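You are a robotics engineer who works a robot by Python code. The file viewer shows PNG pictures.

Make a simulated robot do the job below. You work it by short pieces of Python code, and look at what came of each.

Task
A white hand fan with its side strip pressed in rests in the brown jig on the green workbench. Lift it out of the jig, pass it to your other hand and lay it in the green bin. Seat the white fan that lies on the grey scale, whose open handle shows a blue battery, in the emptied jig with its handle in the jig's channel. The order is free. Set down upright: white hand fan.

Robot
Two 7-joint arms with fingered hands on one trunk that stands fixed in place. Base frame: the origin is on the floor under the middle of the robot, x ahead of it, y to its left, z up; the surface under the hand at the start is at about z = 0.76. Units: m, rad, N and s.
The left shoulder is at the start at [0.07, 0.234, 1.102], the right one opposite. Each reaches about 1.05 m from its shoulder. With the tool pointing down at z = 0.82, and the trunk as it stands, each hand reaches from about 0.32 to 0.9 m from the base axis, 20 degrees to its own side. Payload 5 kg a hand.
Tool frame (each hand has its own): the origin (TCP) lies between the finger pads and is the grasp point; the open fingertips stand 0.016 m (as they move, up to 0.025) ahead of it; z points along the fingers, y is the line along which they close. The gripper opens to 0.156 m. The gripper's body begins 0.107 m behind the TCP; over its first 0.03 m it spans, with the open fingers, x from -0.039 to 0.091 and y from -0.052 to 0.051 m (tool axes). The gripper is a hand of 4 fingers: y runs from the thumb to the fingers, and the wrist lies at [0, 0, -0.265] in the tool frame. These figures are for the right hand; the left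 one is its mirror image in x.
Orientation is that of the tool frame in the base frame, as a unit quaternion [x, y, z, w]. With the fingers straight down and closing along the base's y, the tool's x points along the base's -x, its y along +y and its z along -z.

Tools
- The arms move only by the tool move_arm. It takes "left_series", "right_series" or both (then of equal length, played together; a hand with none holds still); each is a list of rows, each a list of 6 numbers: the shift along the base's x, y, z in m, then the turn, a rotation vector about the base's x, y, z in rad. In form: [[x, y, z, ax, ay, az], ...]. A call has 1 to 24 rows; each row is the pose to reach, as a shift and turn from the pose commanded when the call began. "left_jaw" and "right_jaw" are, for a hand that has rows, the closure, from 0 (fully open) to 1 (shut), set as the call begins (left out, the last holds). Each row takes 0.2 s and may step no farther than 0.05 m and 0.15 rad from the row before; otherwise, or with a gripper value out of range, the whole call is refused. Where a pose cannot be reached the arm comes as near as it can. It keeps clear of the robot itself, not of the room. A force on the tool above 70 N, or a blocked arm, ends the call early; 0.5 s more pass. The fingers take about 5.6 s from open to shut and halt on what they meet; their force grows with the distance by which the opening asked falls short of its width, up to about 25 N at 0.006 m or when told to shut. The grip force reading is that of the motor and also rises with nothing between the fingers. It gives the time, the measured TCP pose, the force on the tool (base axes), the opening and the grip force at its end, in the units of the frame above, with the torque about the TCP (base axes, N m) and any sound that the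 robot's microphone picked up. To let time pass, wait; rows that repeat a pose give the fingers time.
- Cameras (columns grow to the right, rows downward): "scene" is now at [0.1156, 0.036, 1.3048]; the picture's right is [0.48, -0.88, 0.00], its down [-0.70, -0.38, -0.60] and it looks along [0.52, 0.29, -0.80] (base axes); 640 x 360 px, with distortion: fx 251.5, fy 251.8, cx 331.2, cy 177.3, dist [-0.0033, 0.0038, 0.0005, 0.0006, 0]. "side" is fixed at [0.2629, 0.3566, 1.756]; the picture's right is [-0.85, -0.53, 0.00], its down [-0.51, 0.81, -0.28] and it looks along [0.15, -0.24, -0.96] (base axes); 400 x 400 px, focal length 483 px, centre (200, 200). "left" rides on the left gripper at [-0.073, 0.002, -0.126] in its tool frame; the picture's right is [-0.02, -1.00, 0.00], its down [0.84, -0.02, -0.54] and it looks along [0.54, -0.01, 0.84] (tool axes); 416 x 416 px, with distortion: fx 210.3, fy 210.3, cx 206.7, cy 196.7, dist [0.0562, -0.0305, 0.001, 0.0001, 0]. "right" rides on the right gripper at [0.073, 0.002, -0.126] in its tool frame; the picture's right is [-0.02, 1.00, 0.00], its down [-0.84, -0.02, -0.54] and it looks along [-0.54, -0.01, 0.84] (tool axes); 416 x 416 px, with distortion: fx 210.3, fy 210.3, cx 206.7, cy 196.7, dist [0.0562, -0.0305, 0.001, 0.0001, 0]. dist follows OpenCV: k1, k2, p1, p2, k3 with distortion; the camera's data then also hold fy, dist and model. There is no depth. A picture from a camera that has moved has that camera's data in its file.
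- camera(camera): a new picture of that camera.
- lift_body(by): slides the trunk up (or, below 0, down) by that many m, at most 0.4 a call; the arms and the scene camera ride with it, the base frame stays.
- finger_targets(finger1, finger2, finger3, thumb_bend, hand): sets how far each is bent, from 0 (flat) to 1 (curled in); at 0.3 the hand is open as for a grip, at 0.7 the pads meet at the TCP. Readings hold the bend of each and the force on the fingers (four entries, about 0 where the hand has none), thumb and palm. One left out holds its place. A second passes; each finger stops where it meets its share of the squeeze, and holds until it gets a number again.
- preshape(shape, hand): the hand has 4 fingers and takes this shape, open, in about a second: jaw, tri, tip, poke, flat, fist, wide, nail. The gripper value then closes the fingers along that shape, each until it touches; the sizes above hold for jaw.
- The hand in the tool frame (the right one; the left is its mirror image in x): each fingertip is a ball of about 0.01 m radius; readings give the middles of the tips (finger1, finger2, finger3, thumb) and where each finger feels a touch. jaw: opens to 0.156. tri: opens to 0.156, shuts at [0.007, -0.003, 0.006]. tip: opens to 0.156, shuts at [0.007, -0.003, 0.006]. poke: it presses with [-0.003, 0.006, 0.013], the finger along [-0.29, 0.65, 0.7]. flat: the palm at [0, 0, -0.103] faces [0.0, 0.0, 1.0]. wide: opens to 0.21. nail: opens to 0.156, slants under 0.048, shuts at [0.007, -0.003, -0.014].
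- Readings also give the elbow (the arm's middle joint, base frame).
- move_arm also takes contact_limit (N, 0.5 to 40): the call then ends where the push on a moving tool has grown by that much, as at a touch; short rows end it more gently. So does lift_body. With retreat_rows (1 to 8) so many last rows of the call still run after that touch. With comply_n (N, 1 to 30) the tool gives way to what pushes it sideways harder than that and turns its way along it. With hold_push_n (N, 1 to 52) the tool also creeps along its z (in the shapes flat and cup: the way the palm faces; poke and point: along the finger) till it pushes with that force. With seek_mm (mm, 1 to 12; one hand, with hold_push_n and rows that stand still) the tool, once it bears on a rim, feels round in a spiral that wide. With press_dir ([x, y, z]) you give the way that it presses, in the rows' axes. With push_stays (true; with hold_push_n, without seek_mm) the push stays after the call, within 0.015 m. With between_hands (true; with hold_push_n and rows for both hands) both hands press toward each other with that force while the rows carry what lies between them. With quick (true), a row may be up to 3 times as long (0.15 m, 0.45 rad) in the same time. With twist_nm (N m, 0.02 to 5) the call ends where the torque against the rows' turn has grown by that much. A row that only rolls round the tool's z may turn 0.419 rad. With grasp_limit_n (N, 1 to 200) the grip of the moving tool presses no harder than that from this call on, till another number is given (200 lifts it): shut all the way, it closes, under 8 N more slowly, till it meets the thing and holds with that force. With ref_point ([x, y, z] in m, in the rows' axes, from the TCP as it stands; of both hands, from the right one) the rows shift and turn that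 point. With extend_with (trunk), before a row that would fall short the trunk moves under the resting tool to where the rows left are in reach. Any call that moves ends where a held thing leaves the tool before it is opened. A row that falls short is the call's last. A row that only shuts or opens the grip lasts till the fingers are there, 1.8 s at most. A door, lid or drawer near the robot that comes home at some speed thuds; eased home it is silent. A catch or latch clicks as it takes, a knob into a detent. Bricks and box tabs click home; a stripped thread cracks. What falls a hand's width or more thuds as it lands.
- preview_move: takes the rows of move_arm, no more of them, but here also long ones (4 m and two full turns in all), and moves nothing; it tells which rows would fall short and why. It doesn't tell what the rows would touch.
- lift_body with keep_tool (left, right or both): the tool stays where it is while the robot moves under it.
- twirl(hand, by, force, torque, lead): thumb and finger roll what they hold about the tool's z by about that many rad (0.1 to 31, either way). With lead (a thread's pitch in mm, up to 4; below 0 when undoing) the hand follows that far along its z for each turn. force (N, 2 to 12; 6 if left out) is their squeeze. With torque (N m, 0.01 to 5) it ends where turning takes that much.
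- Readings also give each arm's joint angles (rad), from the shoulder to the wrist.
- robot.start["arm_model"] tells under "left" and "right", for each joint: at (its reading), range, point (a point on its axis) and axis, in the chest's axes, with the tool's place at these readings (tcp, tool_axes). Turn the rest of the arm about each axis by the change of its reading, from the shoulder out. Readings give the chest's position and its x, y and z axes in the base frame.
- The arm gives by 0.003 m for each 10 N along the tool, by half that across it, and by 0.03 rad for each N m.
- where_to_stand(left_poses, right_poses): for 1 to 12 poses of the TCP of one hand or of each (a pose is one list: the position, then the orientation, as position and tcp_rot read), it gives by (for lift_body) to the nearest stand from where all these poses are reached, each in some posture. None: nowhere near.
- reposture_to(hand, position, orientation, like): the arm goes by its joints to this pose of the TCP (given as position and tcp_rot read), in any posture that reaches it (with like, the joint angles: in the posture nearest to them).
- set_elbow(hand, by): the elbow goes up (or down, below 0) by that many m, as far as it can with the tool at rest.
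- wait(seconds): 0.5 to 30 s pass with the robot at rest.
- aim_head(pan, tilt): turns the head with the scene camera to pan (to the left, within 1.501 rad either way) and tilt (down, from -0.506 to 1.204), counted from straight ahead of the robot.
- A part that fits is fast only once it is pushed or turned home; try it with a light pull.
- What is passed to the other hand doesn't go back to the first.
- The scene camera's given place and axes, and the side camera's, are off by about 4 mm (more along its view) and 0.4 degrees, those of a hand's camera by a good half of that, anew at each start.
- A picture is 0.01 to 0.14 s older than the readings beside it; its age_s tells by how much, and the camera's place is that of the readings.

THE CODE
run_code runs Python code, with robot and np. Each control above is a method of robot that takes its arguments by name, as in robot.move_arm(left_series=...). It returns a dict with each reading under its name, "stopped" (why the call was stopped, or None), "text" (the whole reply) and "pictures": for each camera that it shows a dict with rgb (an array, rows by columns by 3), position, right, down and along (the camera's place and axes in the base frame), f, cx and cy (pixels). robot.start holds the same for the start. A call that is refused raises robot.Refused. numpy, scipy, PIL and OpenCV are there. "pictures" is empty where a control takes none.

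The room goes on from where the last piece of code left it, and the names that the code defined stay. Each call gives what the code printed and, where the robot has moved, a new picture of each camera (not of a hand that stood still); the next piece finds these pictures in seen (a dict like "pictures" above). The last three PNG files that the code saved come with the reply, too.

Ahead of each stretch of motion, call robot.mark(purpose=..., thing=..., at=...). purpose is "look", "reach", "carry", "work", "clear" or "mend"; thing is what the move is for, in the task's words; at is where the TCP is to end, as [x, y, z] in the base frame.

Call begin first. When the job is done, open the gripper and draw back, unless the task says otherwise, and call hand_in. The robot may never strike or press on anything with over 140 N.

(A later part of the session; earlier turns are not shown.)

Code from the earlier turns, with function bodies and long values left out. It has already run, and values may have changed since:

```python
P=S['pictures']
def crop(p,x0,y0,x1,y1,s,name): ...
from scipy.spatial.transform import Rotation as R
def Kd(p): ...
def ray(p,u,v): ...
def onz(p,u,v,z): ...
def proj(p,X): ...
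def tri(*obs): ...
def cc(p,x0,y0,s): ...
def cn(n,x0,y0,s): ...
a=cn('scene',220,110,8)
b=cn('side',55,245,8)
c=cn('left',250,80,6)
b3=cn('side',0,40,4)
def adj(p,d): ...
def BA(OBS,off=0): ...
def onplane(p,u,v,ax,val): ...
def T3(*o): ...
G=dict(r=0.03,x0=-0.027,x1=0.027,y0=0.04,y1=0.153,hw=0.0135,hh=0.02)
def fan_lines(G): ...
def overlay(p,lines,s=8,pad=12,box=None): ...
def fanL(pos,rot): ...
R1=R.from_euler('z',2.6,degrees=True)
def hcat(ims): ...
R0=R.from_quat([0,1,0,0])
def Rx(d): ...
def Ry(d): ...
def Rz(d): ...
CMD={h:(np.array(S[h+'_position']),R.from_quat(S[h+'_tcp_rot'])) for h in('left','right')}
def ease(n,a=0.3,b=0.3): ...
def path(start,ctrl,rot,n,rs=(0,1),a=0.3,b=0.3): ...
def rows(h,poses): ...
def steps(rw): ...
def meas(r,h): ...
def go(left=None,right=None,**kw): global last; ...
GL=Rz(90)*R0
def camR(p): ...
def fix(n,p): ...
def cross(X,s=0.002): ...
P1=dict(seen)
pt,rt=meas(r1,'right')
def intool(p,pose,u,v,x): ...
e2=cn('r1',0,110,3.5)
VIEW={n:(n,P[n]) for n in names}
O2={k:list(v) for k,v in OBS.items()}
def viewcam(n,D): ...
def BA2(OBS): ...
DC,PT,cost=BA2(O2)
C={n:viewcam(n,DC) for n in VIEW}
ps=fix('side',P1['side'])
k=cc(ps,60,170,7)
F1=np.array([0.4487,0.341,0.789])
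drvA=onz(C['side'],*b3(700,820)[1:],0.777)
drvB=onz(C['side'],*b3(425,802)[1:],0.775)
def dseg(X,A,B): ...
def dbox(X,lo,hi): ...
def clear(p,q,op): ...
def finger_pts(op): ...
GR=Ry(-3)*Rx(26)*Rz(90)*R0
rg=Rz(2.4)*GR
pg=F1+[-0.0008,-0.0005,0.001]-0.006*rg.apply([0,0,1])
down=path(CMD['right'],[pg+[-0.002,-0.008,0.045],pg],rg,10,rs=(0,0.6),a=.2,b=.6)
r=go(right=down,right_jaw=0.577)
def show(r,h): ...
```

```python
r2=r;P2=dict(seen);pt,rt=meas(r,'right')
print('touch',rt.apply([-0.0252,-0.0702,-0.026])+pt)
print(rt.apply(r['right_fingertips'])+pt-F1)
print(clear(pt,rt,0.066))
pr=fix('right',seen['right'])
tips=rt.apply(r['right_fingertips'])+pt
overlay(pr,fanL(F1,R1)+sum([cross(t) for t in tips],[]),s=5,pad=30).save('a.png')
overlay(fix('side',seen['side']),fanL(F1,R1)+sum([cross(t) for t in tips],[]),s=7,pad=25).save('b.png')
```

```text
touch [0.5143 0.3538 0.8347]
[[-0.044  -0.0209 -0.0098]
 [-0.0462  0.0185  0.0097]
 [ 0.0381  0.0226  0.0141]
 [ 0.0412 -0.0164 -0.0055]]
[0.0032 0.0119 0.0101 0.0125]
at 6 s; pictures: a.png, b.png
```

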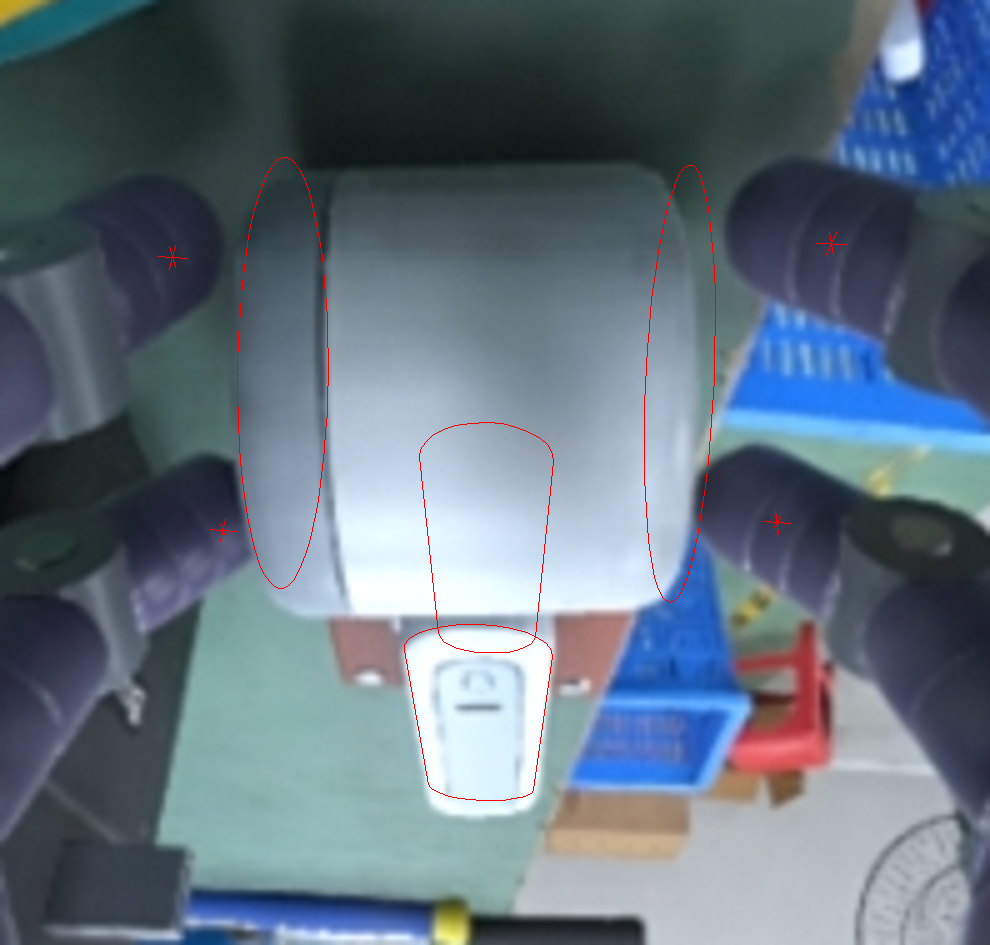

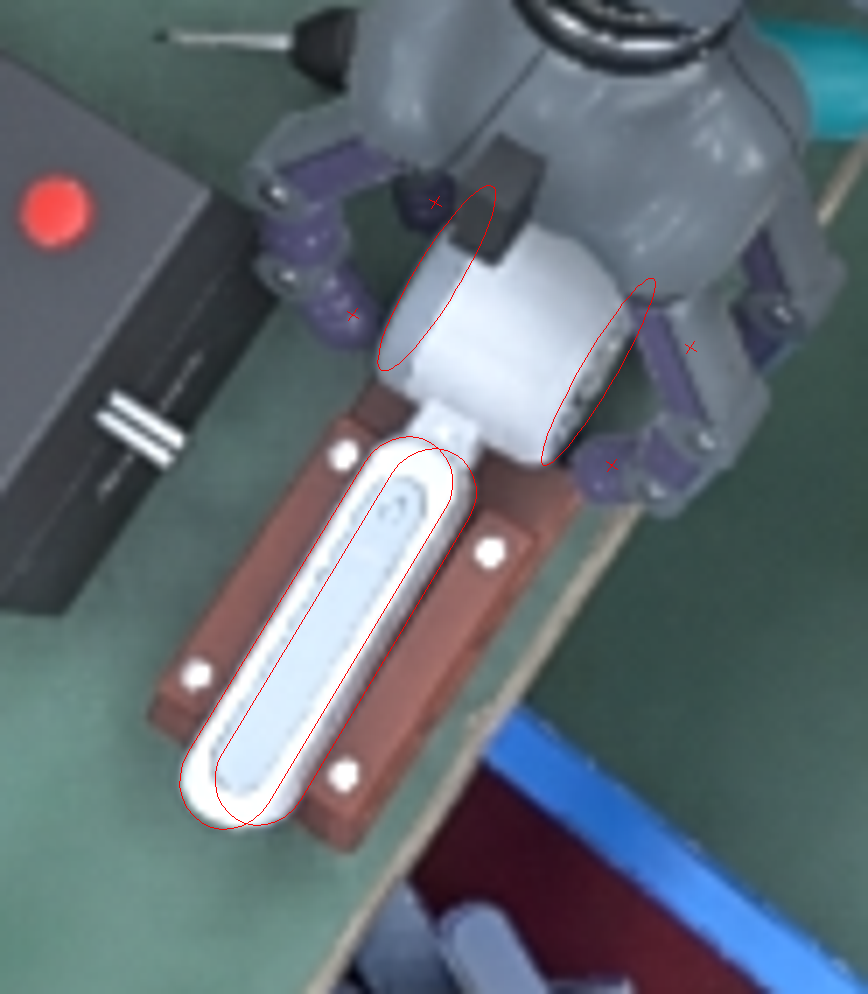

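```python
pg=CMD['right'][0]+[0.0018,-0.001,-0.001];rg=Rz(1.7)*GR
robot.mark(purpose="reach",thing="white hand fan in the brown jig",at=[float(x) for x in pg])
r=go(right=path(CMD['right'],[pg],rg,4,a=.6,b=.1),right_jaw=1.0)
show(r,'right')
```

```text
right err [-0.0012  0.0009 -0.0013] [ 0.0021 -0.0016  0.0029]
None
t: 7.4
right_position: [0.4483, 0.3378, 0.7931]
right_tcp_rot: [0.704, -0.673, -0.144, -0.176]
right_wrist_force: [-0.2, -0.3, -0.1]
right_ft_torque: [0.0, 0.02, 0.04]
right_width: 0.049
right_grasp_force: 24.8
right_shape: jaw
right_bend: [0.58, 0.58, 0.58, 0.57]
right_finger forces: [21.7, 22.2, 21.6, 0.0, 21.7, 0.0]
right_fingertips: [[0.0221, 0.0341, 0.0055], [-0.0215, 0.0342, 0.0063], [-0.0211, -0.0329, 0.0058], [0.0222, -0.033, 0.0056]]
right_touch: [[0.0215, 0.0278, 0.0063], [-0.0225, 0.0288, 0.0062], [-0.0224, -0.0255, 0.0061], [0.0224, -0.0272, 0.0059]]
right_joint angles: [1.314, 0.03, -1.571, 1.768, 1.203, -1.169, -1.431]
right_elbow: [0.4126, -0.2123, 1.0157]
right joints allow a turn about the tool's z of: [4.363, -1.571]
chest position: [0.001, -0.0006, 1.102]
at 7 s; pictures: scene, right, side
```

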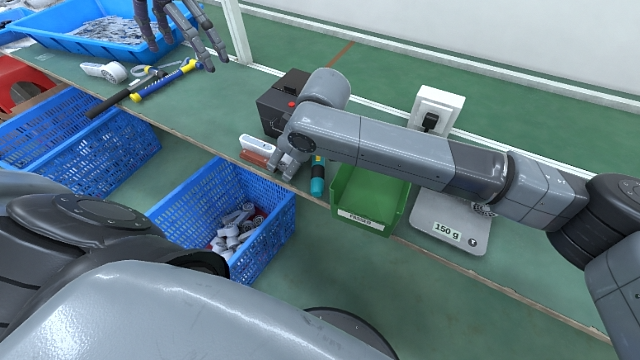

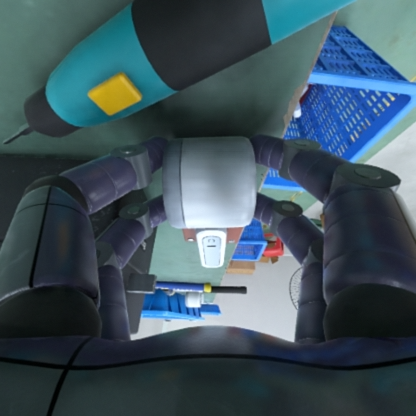

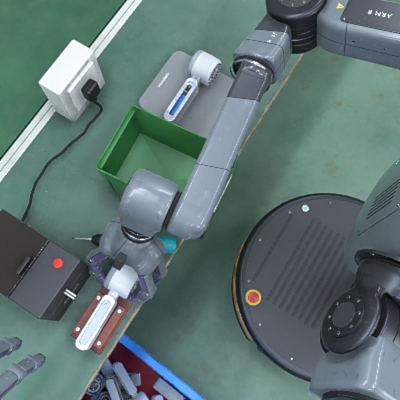

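```python
r3=r;P3=dict(seen);GRIP1=meas(r,'right');GRIP1cmd=CMD['right']
crop(seen['side'],75,235,175,315,11,'a.png')
crop(P['right'],170,60,360,145,7,'b.png')
crop(P['side'],85,95,250,240,7,'c.png')
```

```text
at 7 s; pictures: a.png, b.png, c.png
```

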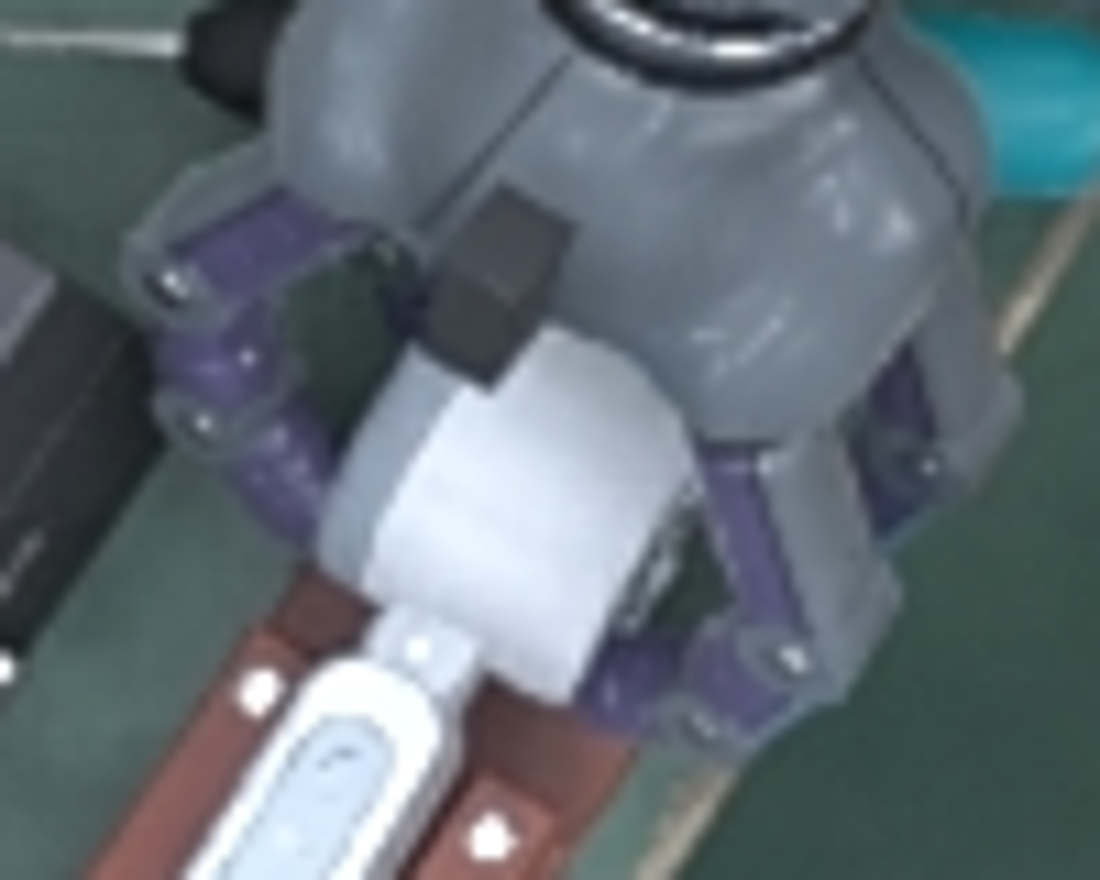

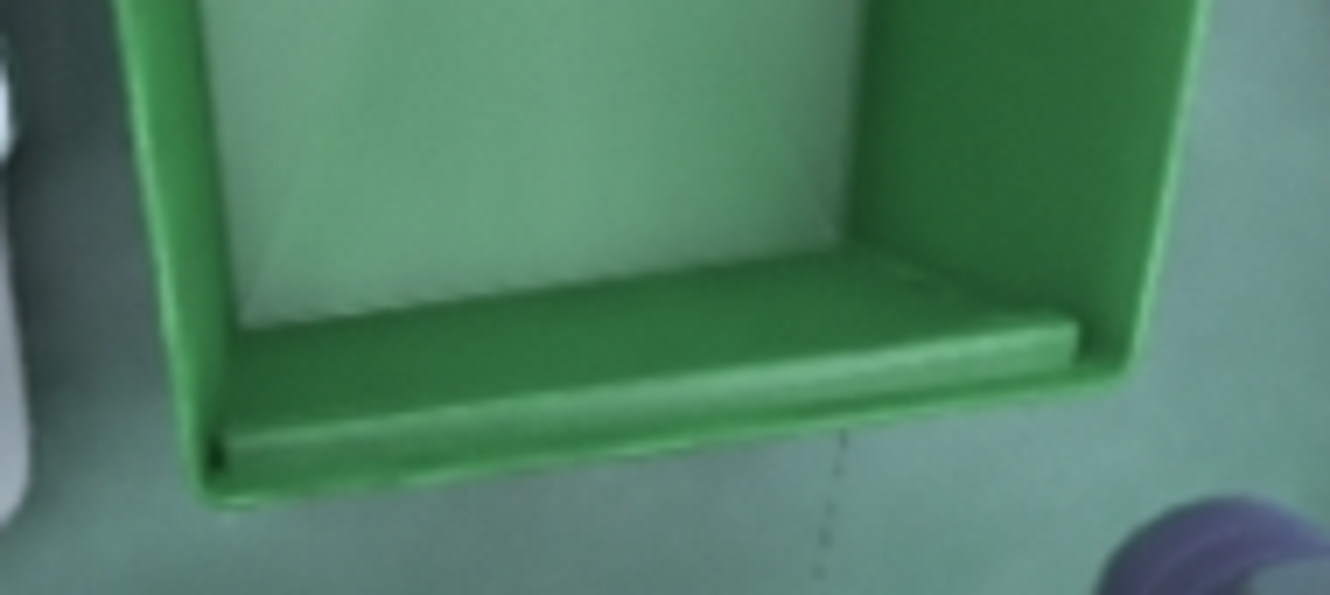

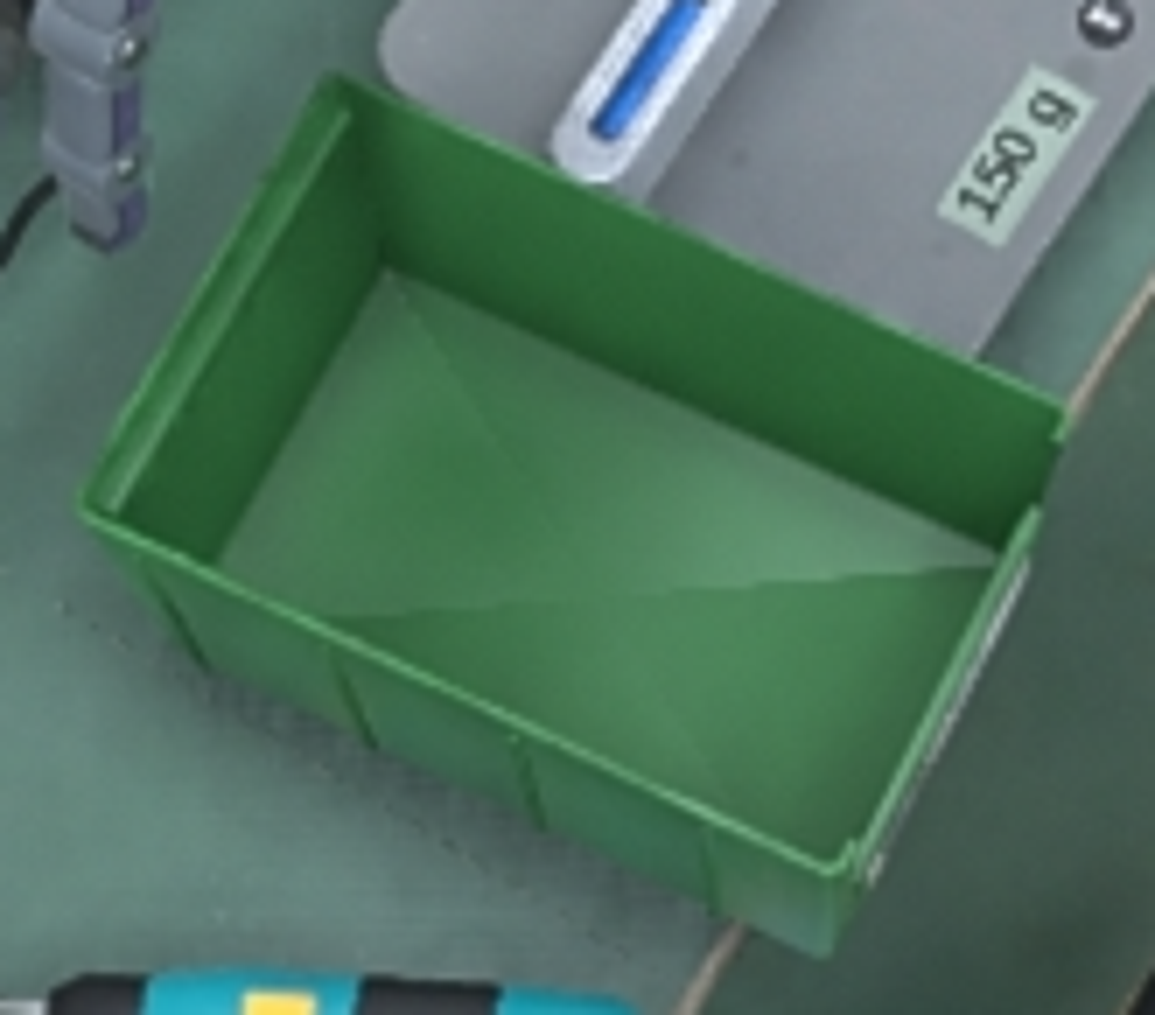

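```python
ps=fix('side',P3['side']);k=cc(ps,75,235,11)
for nm,uv,x in[('j2-',(170,285),-.034),('j2+',(785,657),-.034),('j3-',(202,424),-.033),('j3+',(698,722),-.033),('out-',(122,256),-.032),('out+',(843,695),-.032)]:
    print(nm,intool(ps,GRIP1,*k(*uv)[1:],x))
k=cc(C['right'],170,60,7)
A=[onz(*k(*uv),0.879) for uv in[(197,497),(213,490),(1117,368),(1133,372),(112,0),(130,0),(1197,0),(1214,0)]]
print(np.array(A));print(np.linalg.norm(A[0]-A[3]),np.linalg.norm(A[1]-A[2]))
print(np.degrees(np.arctan2(*(A[0]-A[4])[1::-1])),np.degrees(np.arctan2(*(A[3]-A[7])[1::-1])))
B=[onz(*k(*uv),0.762) for uv in[(238,332),(848,243)]];print(B,np.linalg.norm(B[0]-B[1]))
BINC=np.mean([PT[k] for k in('bin_f+','bin_f-','bin_n+','bin_n-')],0);print(BINC)
```

```text
j2- [-0.034  -0.0633 -0.0525]
j2+ [-0.034   0.0593 -0.0516]
j3- [-0.033  -0.053  -0.0122]
j3+ [-0.033   0.0492 -0.0124]
out- [-0.032  -0.0739 -0.0487]
out+ [-0.032   0.0706 -0.0468]
[[0.6123 0.0466 0.879 ]
 [0.6112 0.0494 0.879 ]
 [0.5963 0.1922 0.879 ]
 [0.597  0.1948 0.879 ]
 [0.5441 0.0379 0.879 ]
 [0.5441 0.0404 0.879 ]
 [0.548  0.1887 0.879 ]
 [0.548  0.1911 0.879 ]]
0.14898854237552847 0.14360612581618998
7.306174924420949 4.423089575498095
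[array([0.608 , 0.0522, 0.762 ]), array([0.5933, 0.1882, 0.762 ])] 0.13679153621154633
[0.4894 0.1097 0.8793]
at 7 s; pictures: none, as the robot has not moved
```

```python
FH=np.array([0.448,0.26,0.925])
p0=CMD['right'][0]
ph=p0+(FH-F1); rh=Rz(0)*GR
lift=path(CMD['right'],[p0+[-0.001,-0.002,0.075],ph+[-0.003,0.06,0.0],ph],rh,18,rs=(0.3,1),a=.45,b=.3)
pl=FH+[0,0.10,0.008+0.006]
lre=path(CMD['left'],[[0.455,0.42,1.03],pl+[0,0.008,0.062]],GL,18,a=.2,b=.25)
print(steps(rows('right',lift)),steps(rows('left',lre)))
print(np.min([clear(p,q,0.049) for p,q in lift],0))
pv=robot.preview_move(right_series=rows('right',lift),left_series=rows('left',lre))['text'];print(pv)
if pv.startswith('every row'):
    robot.mark(purpose="carry",thing="white hand fan",at=[float(x) for x in ph])
    r=go(left=lre,right=lift,left_jaw=0.70)
    show(r,'both')
```

```text
(np.float64(0.01572991724888681), np.float64(0.003767694893194293)) (np.float64(0.016592658476281736), np.float64(0.11260195890995706))
[0.0077 0.0101 0.0095 0.0102]
every row is in reach
left fingertips at the last pose, as now bent (base frame): [[0.359, 0.389, 0.995], [0.359, 0.345, 0.995], [0.535, 0.345, 0.995], [0.535, 0.389, 0.995]]
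right fingertips at the last pose, as now bent (base frame): [[0.416, 0.239, 0.914], [0.415, 0.279, 0.933], [0.482, 0.279, 0.936], [0.483, 0.24, 0.917]]
left err [-0.001   0.0009 -0.0022] [0.0071 0.0014 0.0028]
right err [ 0.0002  0.     -0.0004] [-0.0034 -0.0007  0.0036]
None
t: 11.4
left_position: [0.447, 0.3689, 0.9988]
left_tcp_rot: [0.708, -0.706, -0.003, -0.002]
left_wrist_force: [0.6, -0.1, -0.3]
left_ft_torque: [-0.01, -0.02, -0.04]
left_width: 0.0463
left_grasp_force: 0.1
left_shape: jaw
left_bend: [0.58, 0.58, 0.58, 0.58]
left_finger forces: [0.0, 0.1, 0.0, 0.0, 0.0, 0.1]
left_fingertips: [[-0.0223, 0.033, 0.0056], [0.0222, 0.0331, 0.0062], [0.0224, -0.0325, 0.0062], [-0.0218, -0.0333, 0.0061]]
left_joint angles: [0.237, 2.238, -0.168, 2.021, -0.941, 1.405, 0.26]
left_elbow: [0.0489, 0.5148, 1.3147]
right_position: [0.449, 0.2559, 0.93]
right_tcp_rot: [0.695, -0.684, -0.14, -0.176]
right_wrist_force: [-0.2, 0.0, -1.5]
right_ft_torque: [-0.04, 0.0, 0.03]
right_width: 0.0491
right_grasp_force: 25.0
right_shape: jaw
right_bend: [0.58, 0.58, 0.58, 0.57]
right_finger forces: [22.2, 22.2, 21.6, 0.0, 22.7, 0.0]
right_fingertips: [[0.0221, 0.0341, 0.0055], [-0.0215, 0.0342, 0.0063], [-0.0211, -0.0329, 0.0058], [0.0222, -0.033, 0.0056]]
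right_touch: [[0.0225, 0.027, 0.006], [-0.0219, 0.0276, 0.0065], [-0.0216, -0.0266, 0.006], [0.022, -0.0271, 0.0058]]
right_joint angles: [1.436, 0.222, -1.342, 2.007, 1.401, -1.374, -1.393]
right_elbow: [0.4202, -0.2809, 1.0622]
left joints allow a turn about the tool's z of: [3.316, -2.967]
right joints allow a turn about the tool's z of: [4.712, -1.571]
chest position: [0.0, 0.0, 1.1029]
at 11 s; pictures: scene, right, left, side
```

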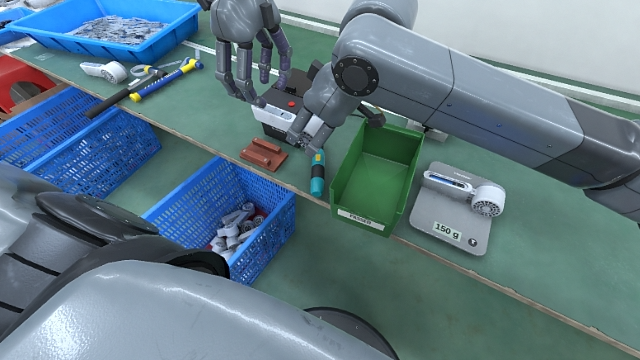

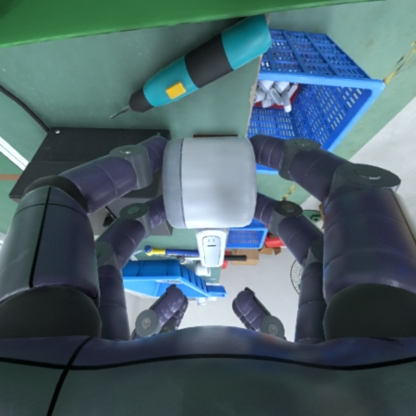

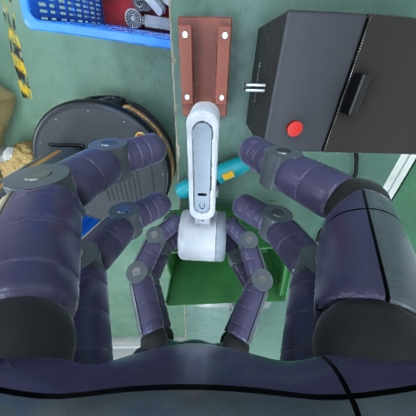

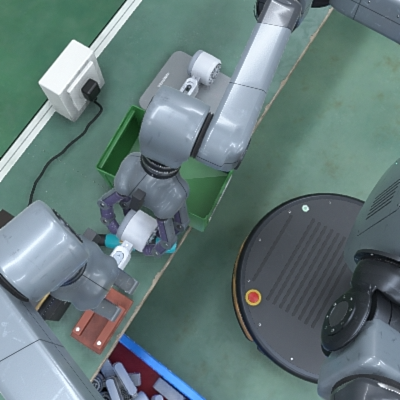

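```python
r4=r;P4=dict(seen)
pt,rt=meas(r,'right')
FHm=pt+rt.apply(GRIP1[1].inv().apply(np.array([0.448,0.341,0.789])-GRIP1[0]));RHm=rt*GRIP1[1].inv()*Rz(1.9)
print(FHm,RHm.as_euler('xyz',degrees=True))
hcat([overlay(fix(n,P4[n]),fanL(FHm,RHm),s=s,pad=8) for n,s in(('scene',7),('left',5),('right',5))]).save('a.png')
scr=sum([cross(PT[k]) for k in PT if k.startswith('scr')],[])
hcat([overlay(fix(n,P4[n]),scr,s=s,pad=20) for n,s in(('scene',8),('left',8),('side',7))]).save('b.png')
```

```text
[0.4488 0.2591 0.9259] [-0.3073  0.0534  0.2391]
at 11 s; pictures: a.png, b.png
```

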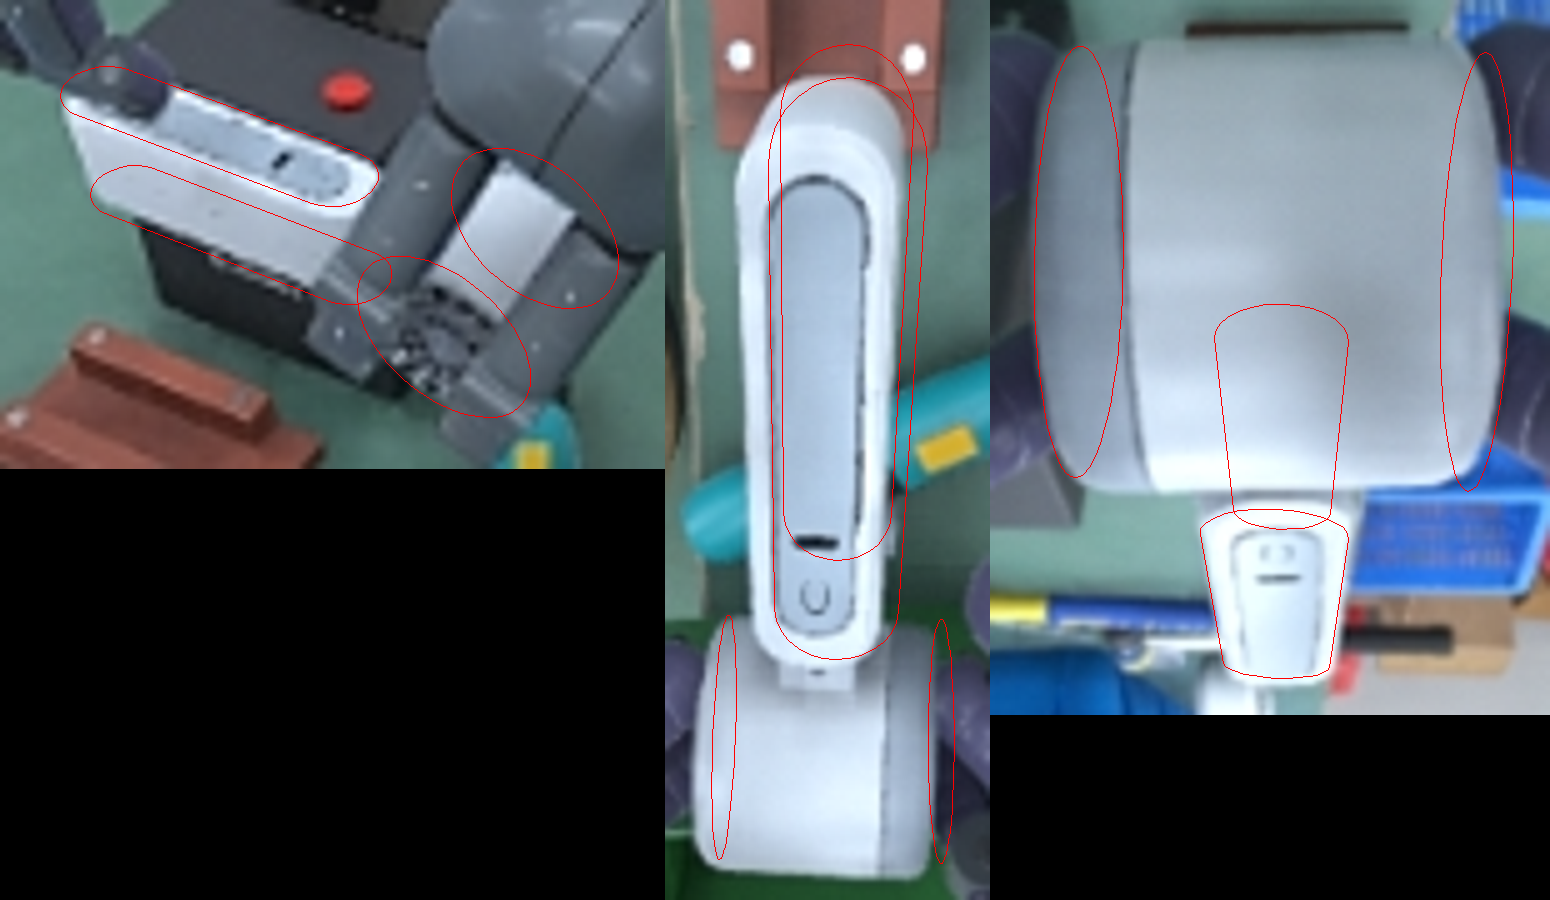

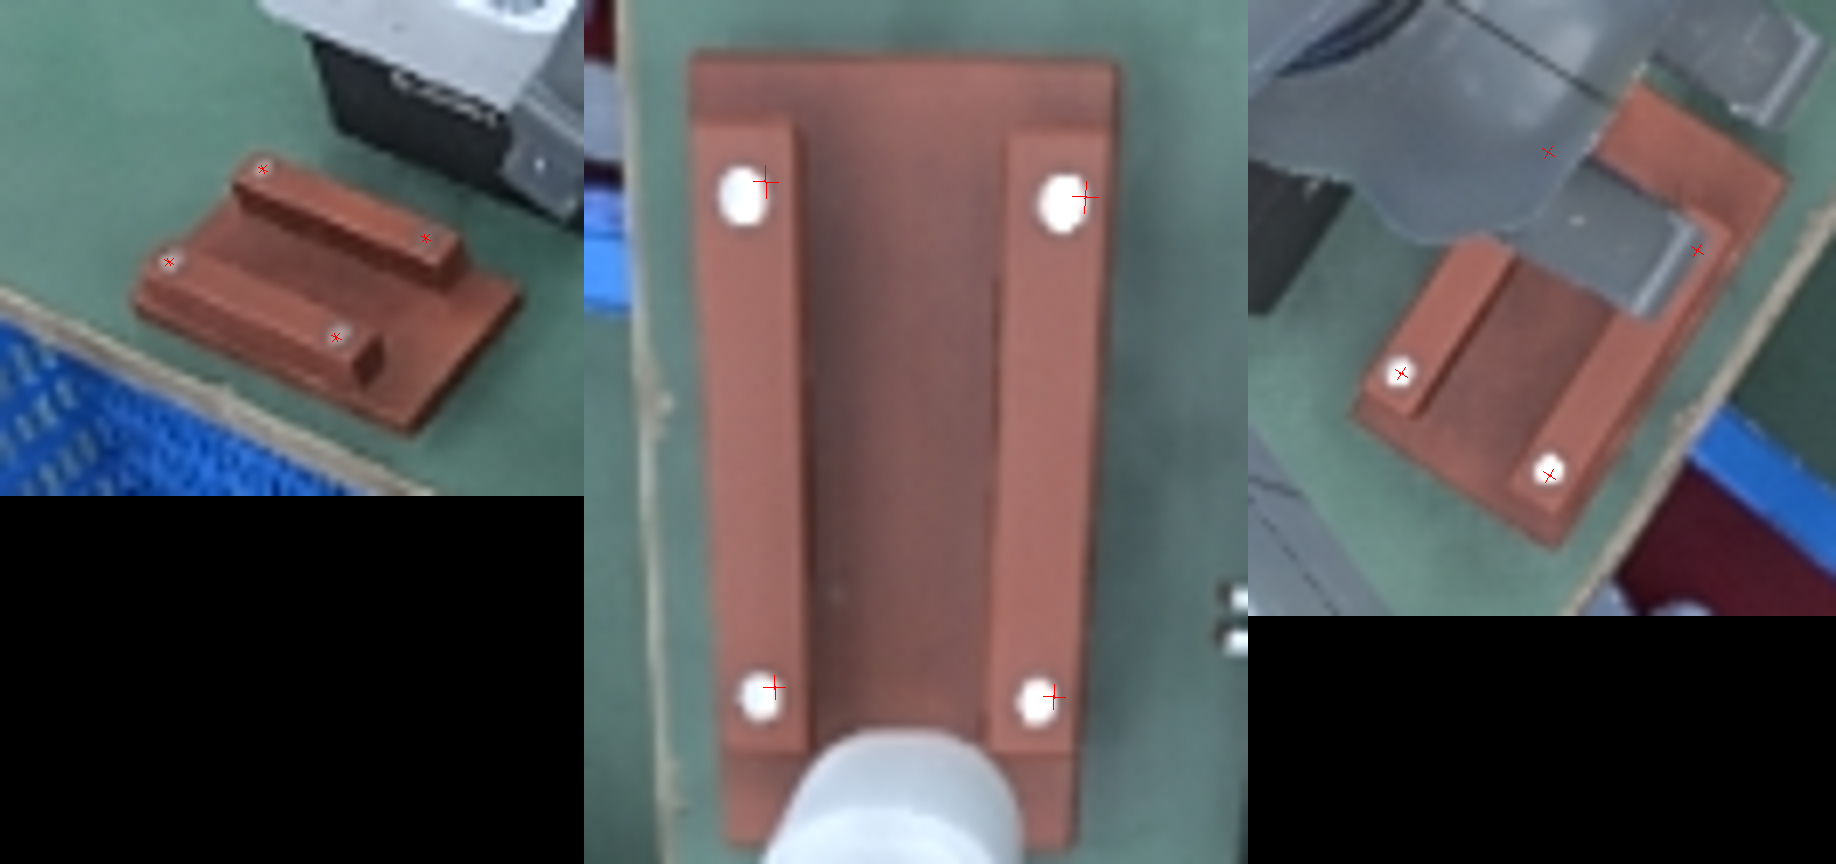

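```python
def org(p,lines,pad):
    U=np.concatenate([proj(p,l) for l in lines]);return int(U[:,0].min()-pad),int(U[:,1].min()-pad)
ox,oy=org(fix('left',P4['left']),scr,20)
g=cn('l4',ox-584/8,oy,8)
VIEW['l4']=('left',P4['left'])
O3={k:list(v) for k,v in O2.items()}
O3['scr_n+'].append(g(744,196));O3['scr_f+'].append(g(1062,203));O3['scr_n-'].append(g(760,696));O3['scr_f-'].append(g(1037,701))
def blob(p,u,v,fn,w=14):
    im=p['rgb'].astype(float)[v-w:v+w+1,u-w:u+w+1];m=fn(im);Y,X=np.nonzero(m);return X.mean()+u-w,Y.mean()+v-w
O3['red'].append(('l4',*blob(P4['left'],295,128,lambda i:i[...,0]-i[...,1]>60)))
O3['yellow'].append(('l4',*blob(P4['left'],228,174,lambda i:i[...,0]-i[...,2]>60)))
O3['yellow'].append(('r1',*blob(P1['right'],160,66,lambda i:i[...,0]-i[...,2]>80,20)))
O3['box_n-']=[a(590,45),b(198,122)]
PT1=PT
DC,PT,cost=BA2(O3);print(cost,DC)
for k in PT:
    if k[:3] in('scr','bin','bat','nec','box'):print(k,PT[k],PT[k]-PT1[k])
C={n:viewcam(n,DC) for n in VIEW}
for uv in[(432,258),(460,258),(490,258)]:
    print('button',intool(C['left'],(F1,R1),*c(*uv)[1:],0.0145))
hcat([overlay(fix(n,P4[n]),fanL(FHm,RHm),s=s,pad=8) for n,s in(('scene',7),('left',5),('right',5))]).save('a.png')
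pl_,rl_=meas(r4,'left');ltips=rl_.apply(r4['left_fingertips'])+pl_
hcat([overlay(fix(n,P4[n]),sum([cross(t) for t in ltips],[]),s=s,pad=22) for n,s in(('scene',7),('left',4),('right',5))]).save('b.png')
```

```text
29.787511176397846 {'scene': array([ 0.0044, -0.0005, -0.0065, -0.0073, -0.0004, -0.0045]), 'side': array([-0.0014, -0.0003, -0.0012,  0.0009,  0.0031,  0.0012]), 'left': array([-0.0009, -0.0033, -0.0003,  0.0006, -0.0003, -0.0003]), 'right': array([ 0.0012, -0.0026,  0.0006, -0.    , -0.0006,  0.0051])}
scr_n+ [0.4201 0.466  0.7866] [-0.0002 -0.0028  0.0025]
scr_n- [0.4202 0.3952 0.7871] [ 0.0002 -0.0021  0.0026]
scr_f+ [0.4703 0.4661 0.7872] [-0.0005 -0.0022  0.0024]
scr_f- [0.4707 0.3954 0.7876] [-0.0003 -0.0018  0.0025]
batt+ [ 0.5594 -0.0051  0.8088] [0.0004 0.0004 0.0018]
batt- [ 0.5596 -0.0565  0.8126] [0.0005 0.0006 0.0017]
neckdot2 [ 0.5598 -0.1043  0.8149] [0.0006 0.0008 0.0017]
bin_f+ [0.5978 0.1939 0.8808] [-0.0001 -0.0006  0.0013]
bin_f- [0.6136 0.048  0.8797] [-0.      0.0003  0.0016]
bin_n+ [0.3657 0.171  0.8837] [ 0.0009 -0.0009  0.0019]
bin_n- [0.3823 0.0245 0.8796] [ 0.0011 -0.0001  0.0018]
binfl_f- [0.6073 0.0532 0.7613] [0.0001 0.0001 0.0019]
binfl_f+ [0.5924 0.1866 0.7623] [ 0.     -0.0006  0.0017]
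box_n- [0.5188 0.3554 0.8808] [ 0.0031  0.0003 -0.0006]
box_n+ [0.5174 0.4752 0.8838] [-0.0008 -0.0025  0.0016]
box_f- [0.6964 0.3544 0.8839] [-0.0012 -0.0012  0.0014]
boxscrew [0.5306 0.3528 0.7737] [-0.0011 -0.0017  0.0031]
neckdot1 [0.4466 0.3744 0.8024] [-0.0002 -0.0019  0.0025]
button [0.0145 0.0715 0.0039]
button [0.0145 0.0648 0.0048]
button [0.0145 0.0577 0.0057]
at 11 s; pictures: a.png, b.png
```

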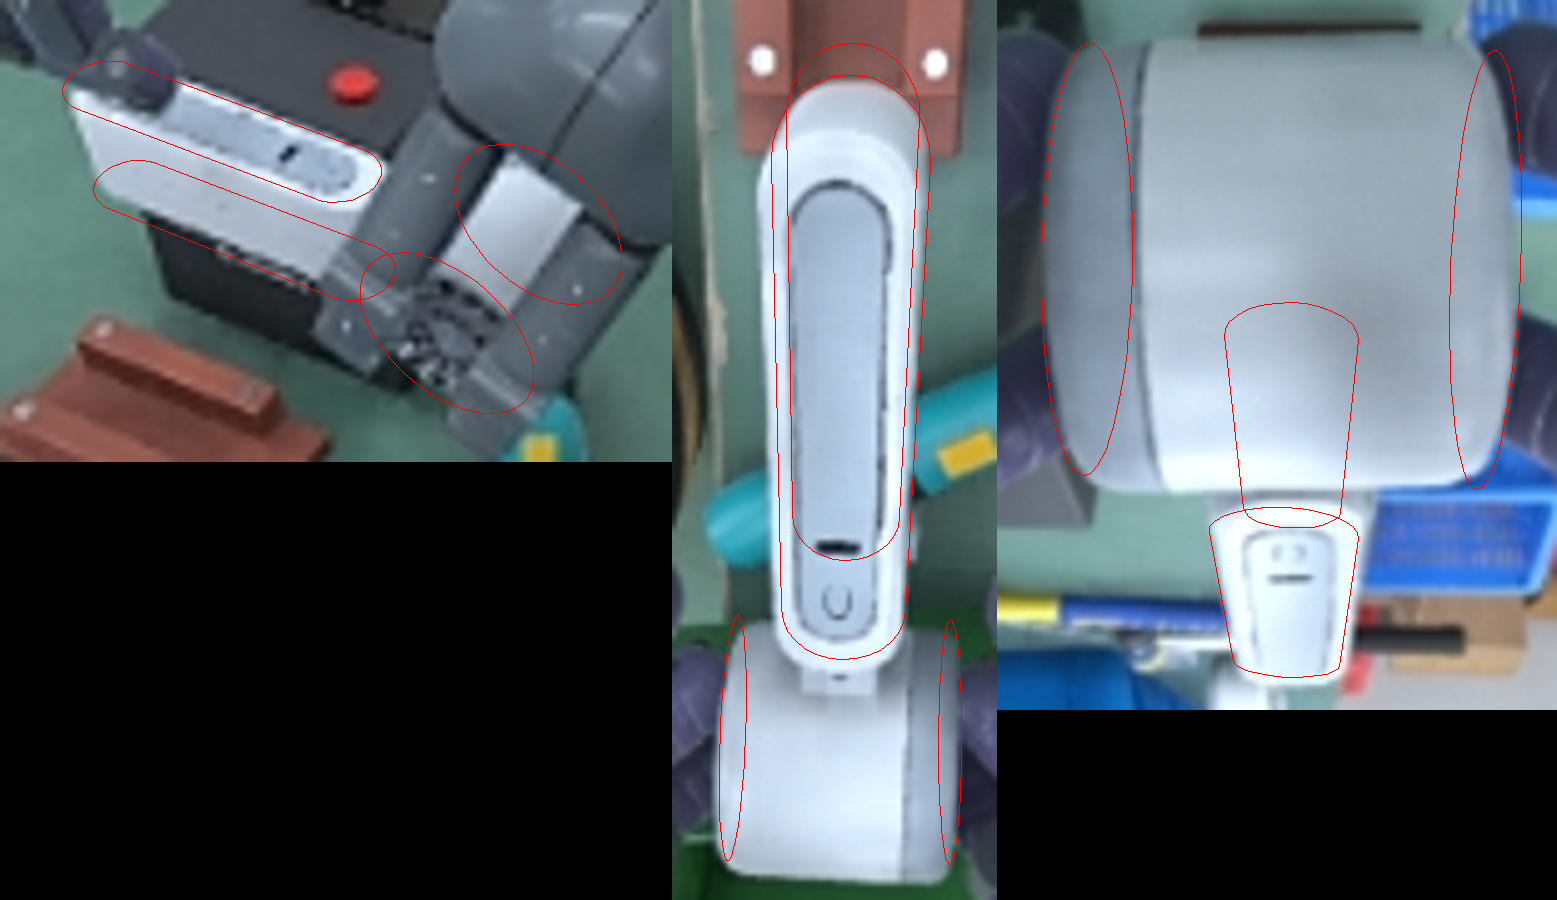

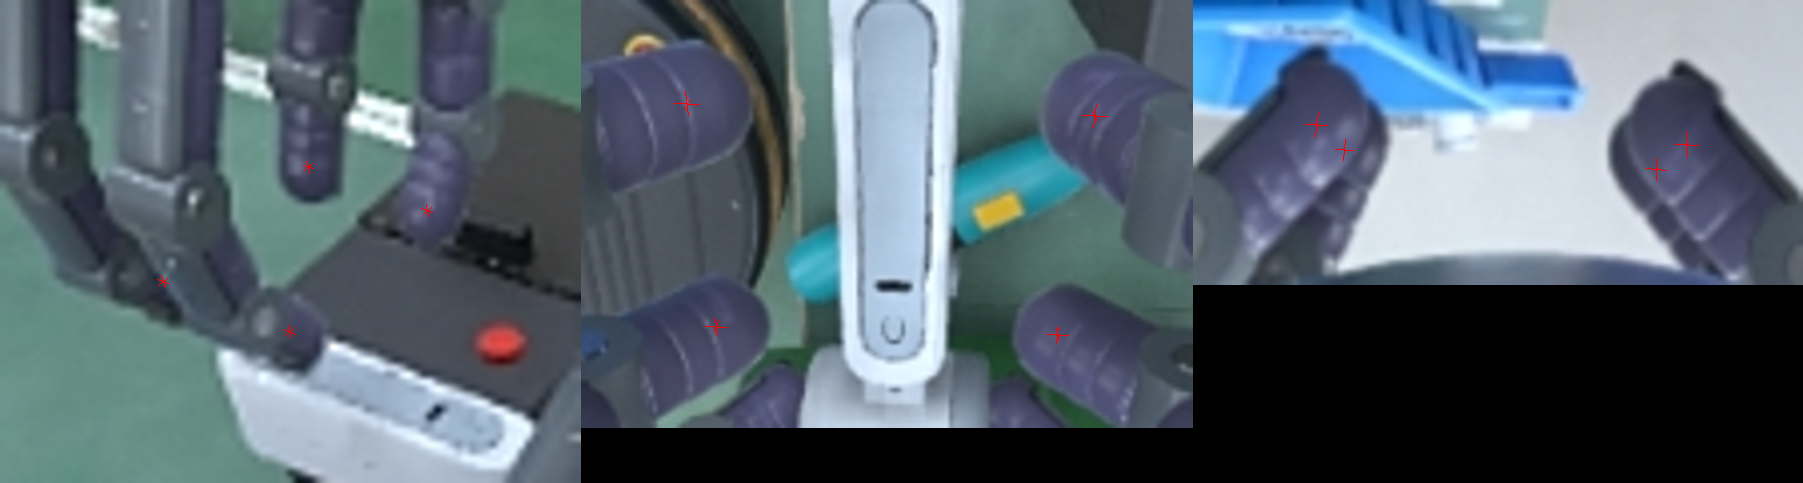

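```python
pl=np.array([0.4483,0.3655,0.938])
dn=path(CMD['left'],[pl],Rz(0.2)*GL,6,a=.3,b=.5)
pv=robot.preview_move(left_series=rows('left',dn))['text'];print(pv)
if pv.startswith('every row'):
    robot.mark(purpose="reach",thing="white hand fan",at=[float(x) for x in pl])
    r=go(left=dn)
    print(r['left_finger forces'],r['left_wrist_force'],r['right_wrist_force'])
    Pq=r['pictures']
    if not r['stopped'] and max(r['left_finger forces'])<1:
        r=go(left=[CMD['left']],left_jaw=1.0)
    show(r,'both')
```

```text
every row is in reach
left fingertips at the last pose, as now bent (base frame): [[0.414, 0.387, 0.932], [0.414, 0.343, 0.932], [0.48, 0.343, 0.932], [0.48, 0.387, 0.932]]
left err [-0.0008 -0.0003  0.0005] [ 0.0057  0.     -0.0007]
[0.0, 0.0, 0.0, 0.0, 0.0, 0.0] [-1.0, -0.1, 0.8] [0.1, -0.8, -1.8]
left err [-0.0006 -0.0002  0.0004] [ 0.0071  0.0014 -0.0035]
None
t: 14.6
left_position: [0.4477, 0.3653, 0.9384]
left_tcp_rot: [0.707, -0.707, -0.003, -0.002]
left_wrist_force: [0.4, 0.5, 0.8]
left_mean force: [0.16, -0.02, 0.2]
left_ft_torque: [0.07, -0.03, -0.02]
left_width: 0.0222
left_grasp_force: 25.1
left_shape: jaw
left_bend: [0.64, 0.65, 0.65, 0.65]
left_finger forces: [21.3, 21.5, 20.5, 0.0, 23.2, 0.0]
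left_fingertips: [[-0.0219, 0.0218, 0.0057], [0.0216, 0.0207, 0.006], [0.0217, -0.019, 0.0053], [-0.0223, -0.0175, 0.006]]
left_touch: [[-0.0221, 0.0146, 0.0048], [0.0218, 0.0138, 0.0062], [0.0218, -0.0133, 0.0058], [-0.0215, -0.0118, 0.0062]]
left_joint angles: [0.175, 2.197, -0.216, 2.077, -1.025, 1.286, 0.3]
left_elbow: [0.0655, 0.5225, 1.3033]
right_position: [0.4488, 0.256, 0.9302]
right_tcp_rot: [0.694, -0.684, -0.139, -0.175]
right_wrist_force: [-0.7, -0.2, -1.2]
right_mean force: [-0.4, -0.08, -1.41]
right_ft_torque: [-0.07, 0.01, 0.13]
right_width: 0.0491
right_grasp_force: 25.4
right_shape: jaw
right_bend: [0.58, 0.58, 0.58, 0.57]
right_finger forces: [22.3, 22.6, 21.5, 0.0, 22.7, 0.1]
right_fingertips: [[0.0221, 0.0341, 0.0055], [-0.0215, 0.0342, 0.0063], [-0.0223, -0.0319, 0.0062], [0.0222, -0.033, 0.0056]]
right_touch: [[0.0221, 0.0275, 0.0057], [-0.0217, 0.0283, 0.006], [-0.0218, -0.0266, 0.006], [0.0223, -0.0269, 0.0053]]
right_joint angles: [1.436, 0.222, -1.34, 2.005, 1.403, -1.374, -1.396]
right_elbow: [0.4177, -0.2797, 1.0639]
left joints allow a turn about the tool's z of: [3.316, -2.793]
chest position: [0.0001, -0.0001, 1.1029]
at 15 s; pictures: scene, left, side
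```

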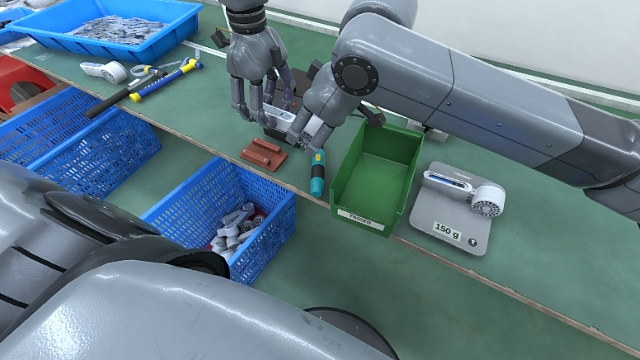

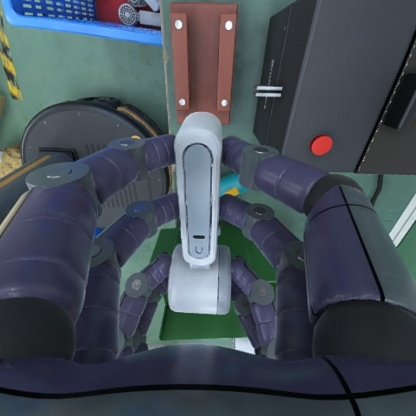

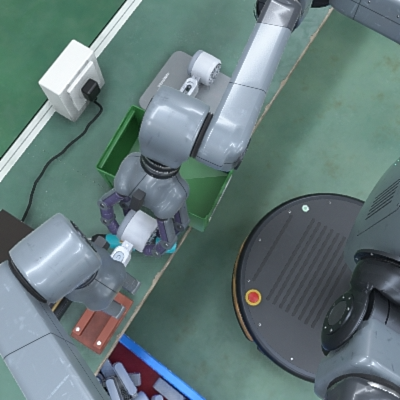

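```python
BINC=np.mean([PT[k] for k in('bin_f+','bin_f-','bin_n+','bin_n-')],0)
F2=np.array([0.5598,-0.141,0.8045]);R2=Rx(-4)
rg2=R2*GR
pg2=F2-0.006*rg2.apply([0,0,1])
pre2=pg2+[0,-0.03,0.085]
N=23
p0=CMD['right'][0]
rp=path(CMD['right'],[p0+[0,-0.06,0.075],pre2+[-0.03,0.08,0.10],pre2+[0,-0.015,0.07],pre2],rg2,N,a=.2,b=.35)
l0,q0=CMD['left'];rb=Rz(-84.2)*Rx(-3)*GL
pb=np.array([0.5343,0.113,0.865])
sxy=np.r_[0,0,ease(16,.3,.35),np.ones(5)];srot=np.r_[0,0,ease(15,.2,.25),np.ones(6)]
z=l0[2]+0.015*np.r_[0,0,ease(6),np.ones(15)]+(pb[2]-l0[2]-0.015)*np.r_[np.zeros(14),ease(9,.45,.45)]
rv=(rb*q0.inv()).as_rotvec()
lp=[(np.r_[l0[:2]+s*(pb[:2]-l0[:2]),zz],R.from_rotvec(rv*u)*q0) for s,u,zz in zip(sxy,srot,z)]
print(steps(rows('left',lp)),steps(rows('right',rp)))
for (p,q),(p2,_) in zip(lp,rp):print(p,p+q.apply([0.108,0,0.014]),p2)
print(robot.preview_move(right_series=rows('right',rp),left_series=rows('left',lp))['text'])
```

```text
(np.float64(0.024718417205839022), np.float64(0.12677966168190055)) (np.float64(0.029843338457283174), np.float64(0.0041866968563582935))
[0.4483 0.3655 0.938 ] [0.4487 0.2575 0.924 ] [0.4489 0.2538 0.9329]
[0.4483 0.3655 0.938 ] [0.4487 0.2575 0.924 ] [0.4493 0.2467 0.9396]
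[0.4491 0.3631 0.939 ] [0.4472 0.2551 0.9251] [0.4509 0.2334 0.9487]
[0.4516 0.3558 0.9419] [0.4429 0.2481 0.9282] [0.4543 0.2132 0.9583]
[0.4558 0.3436 0.9455] [0.4357 0.2374 0.9321] [0.4597 0.1864 0.967 ]
[0.4616 0.3265 0.9491] [0.4282 0.2237 0.9362] [0.466  0.1579 0.9734]
[0.469  0.3047 0.952 ] [0.4228 0.2069 0.9396] [0.4727 0.1292 0.9778]
[0.477  0.2813 0.953 ] [0.4188 0.1901 0.9411] [0.4798 0.1004 0.9808]
[0.4849 0.258  0.953 ] [0.4156 0.1747 0.9417] [0.4871 0.0715 0.9825]
[0.4929 0.2346 0.953 ] [0.4136 0.1607 0.9422] [0.4946 0.0426 0.9831]
[0.5009 0.2112 0.953 ] [0.4128 0.1479 0.9427] [0.5023 0.0138 0.9826]
[0.5088 0.1878 0.953 ] [0.4134 0.1362 0.9432] [ 0.5101 -0.015   0.981 ]
[0.5165 0.1652 0.953 ] [0.4154 0.126  0.9437] [ 0.5181 -0.0436  0.9781]
[0.5229 0.1464 0.953 ] [0.4178 0.1192 0.9442] [ 0.5261 -0.072   0.9738]
[0.5279 0.1318 0.9508] [0.4209 0.1136 0.9423] [ 0.5343 -0.1     0.9677]
[0.5315 0.1213 0.9442] [0.4236 0.1086 0.9358] [ 0.5419 -0.1255  0.9595]
[0.5336 0.1151 0.9332] [0.4256 0.1041 0.9249] [ 0.5484 -0.1464  0.9494]
[0.5343 0.113  0.9179] [0.4263 0.102  0.9096] [ 0.5536 -0.1619  0.9374]
[0.5343 0.113  0.9001] [0.4263 0.102  0.8918] [ 0.5571 -0.1711  0.924 ]
[0.5343 0.113  0.8848] [0.4263 0.102  0.8764] [ 0.5588 -0.1743  0.9116]
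[0.5343 0.113  0.8738] [0.4263 0.102  0.8655] [ 0.5594 -0.1744  0.9024]
[0.5343 0.113  0.8672] [0.4263 0.102  0.8589] [ 0.5595 -0.1736  0.8969]
[0.5343 0.113  0.865 ] [0.4263 0.102  0.8567] [ 0.5595 -0.1732  0.8951]
every row is in reach
left fingertips at the last pose, as now bent (base frame): [[0.552, 0.135, 0.858], [0.509, 0.131, 0.86], [0.513, 0.091, 0.861], [0.556, 0.097, 0.858]]
right fingertips at the last pose, as now bent (base frame): [[0.527, -0.191, 0.88], [0.525, -0.15, 0.896], [0.591, -0.15, 0.9], [0.593, -0.19, 0.883]]
at 15 s; pictures: scene, side
```

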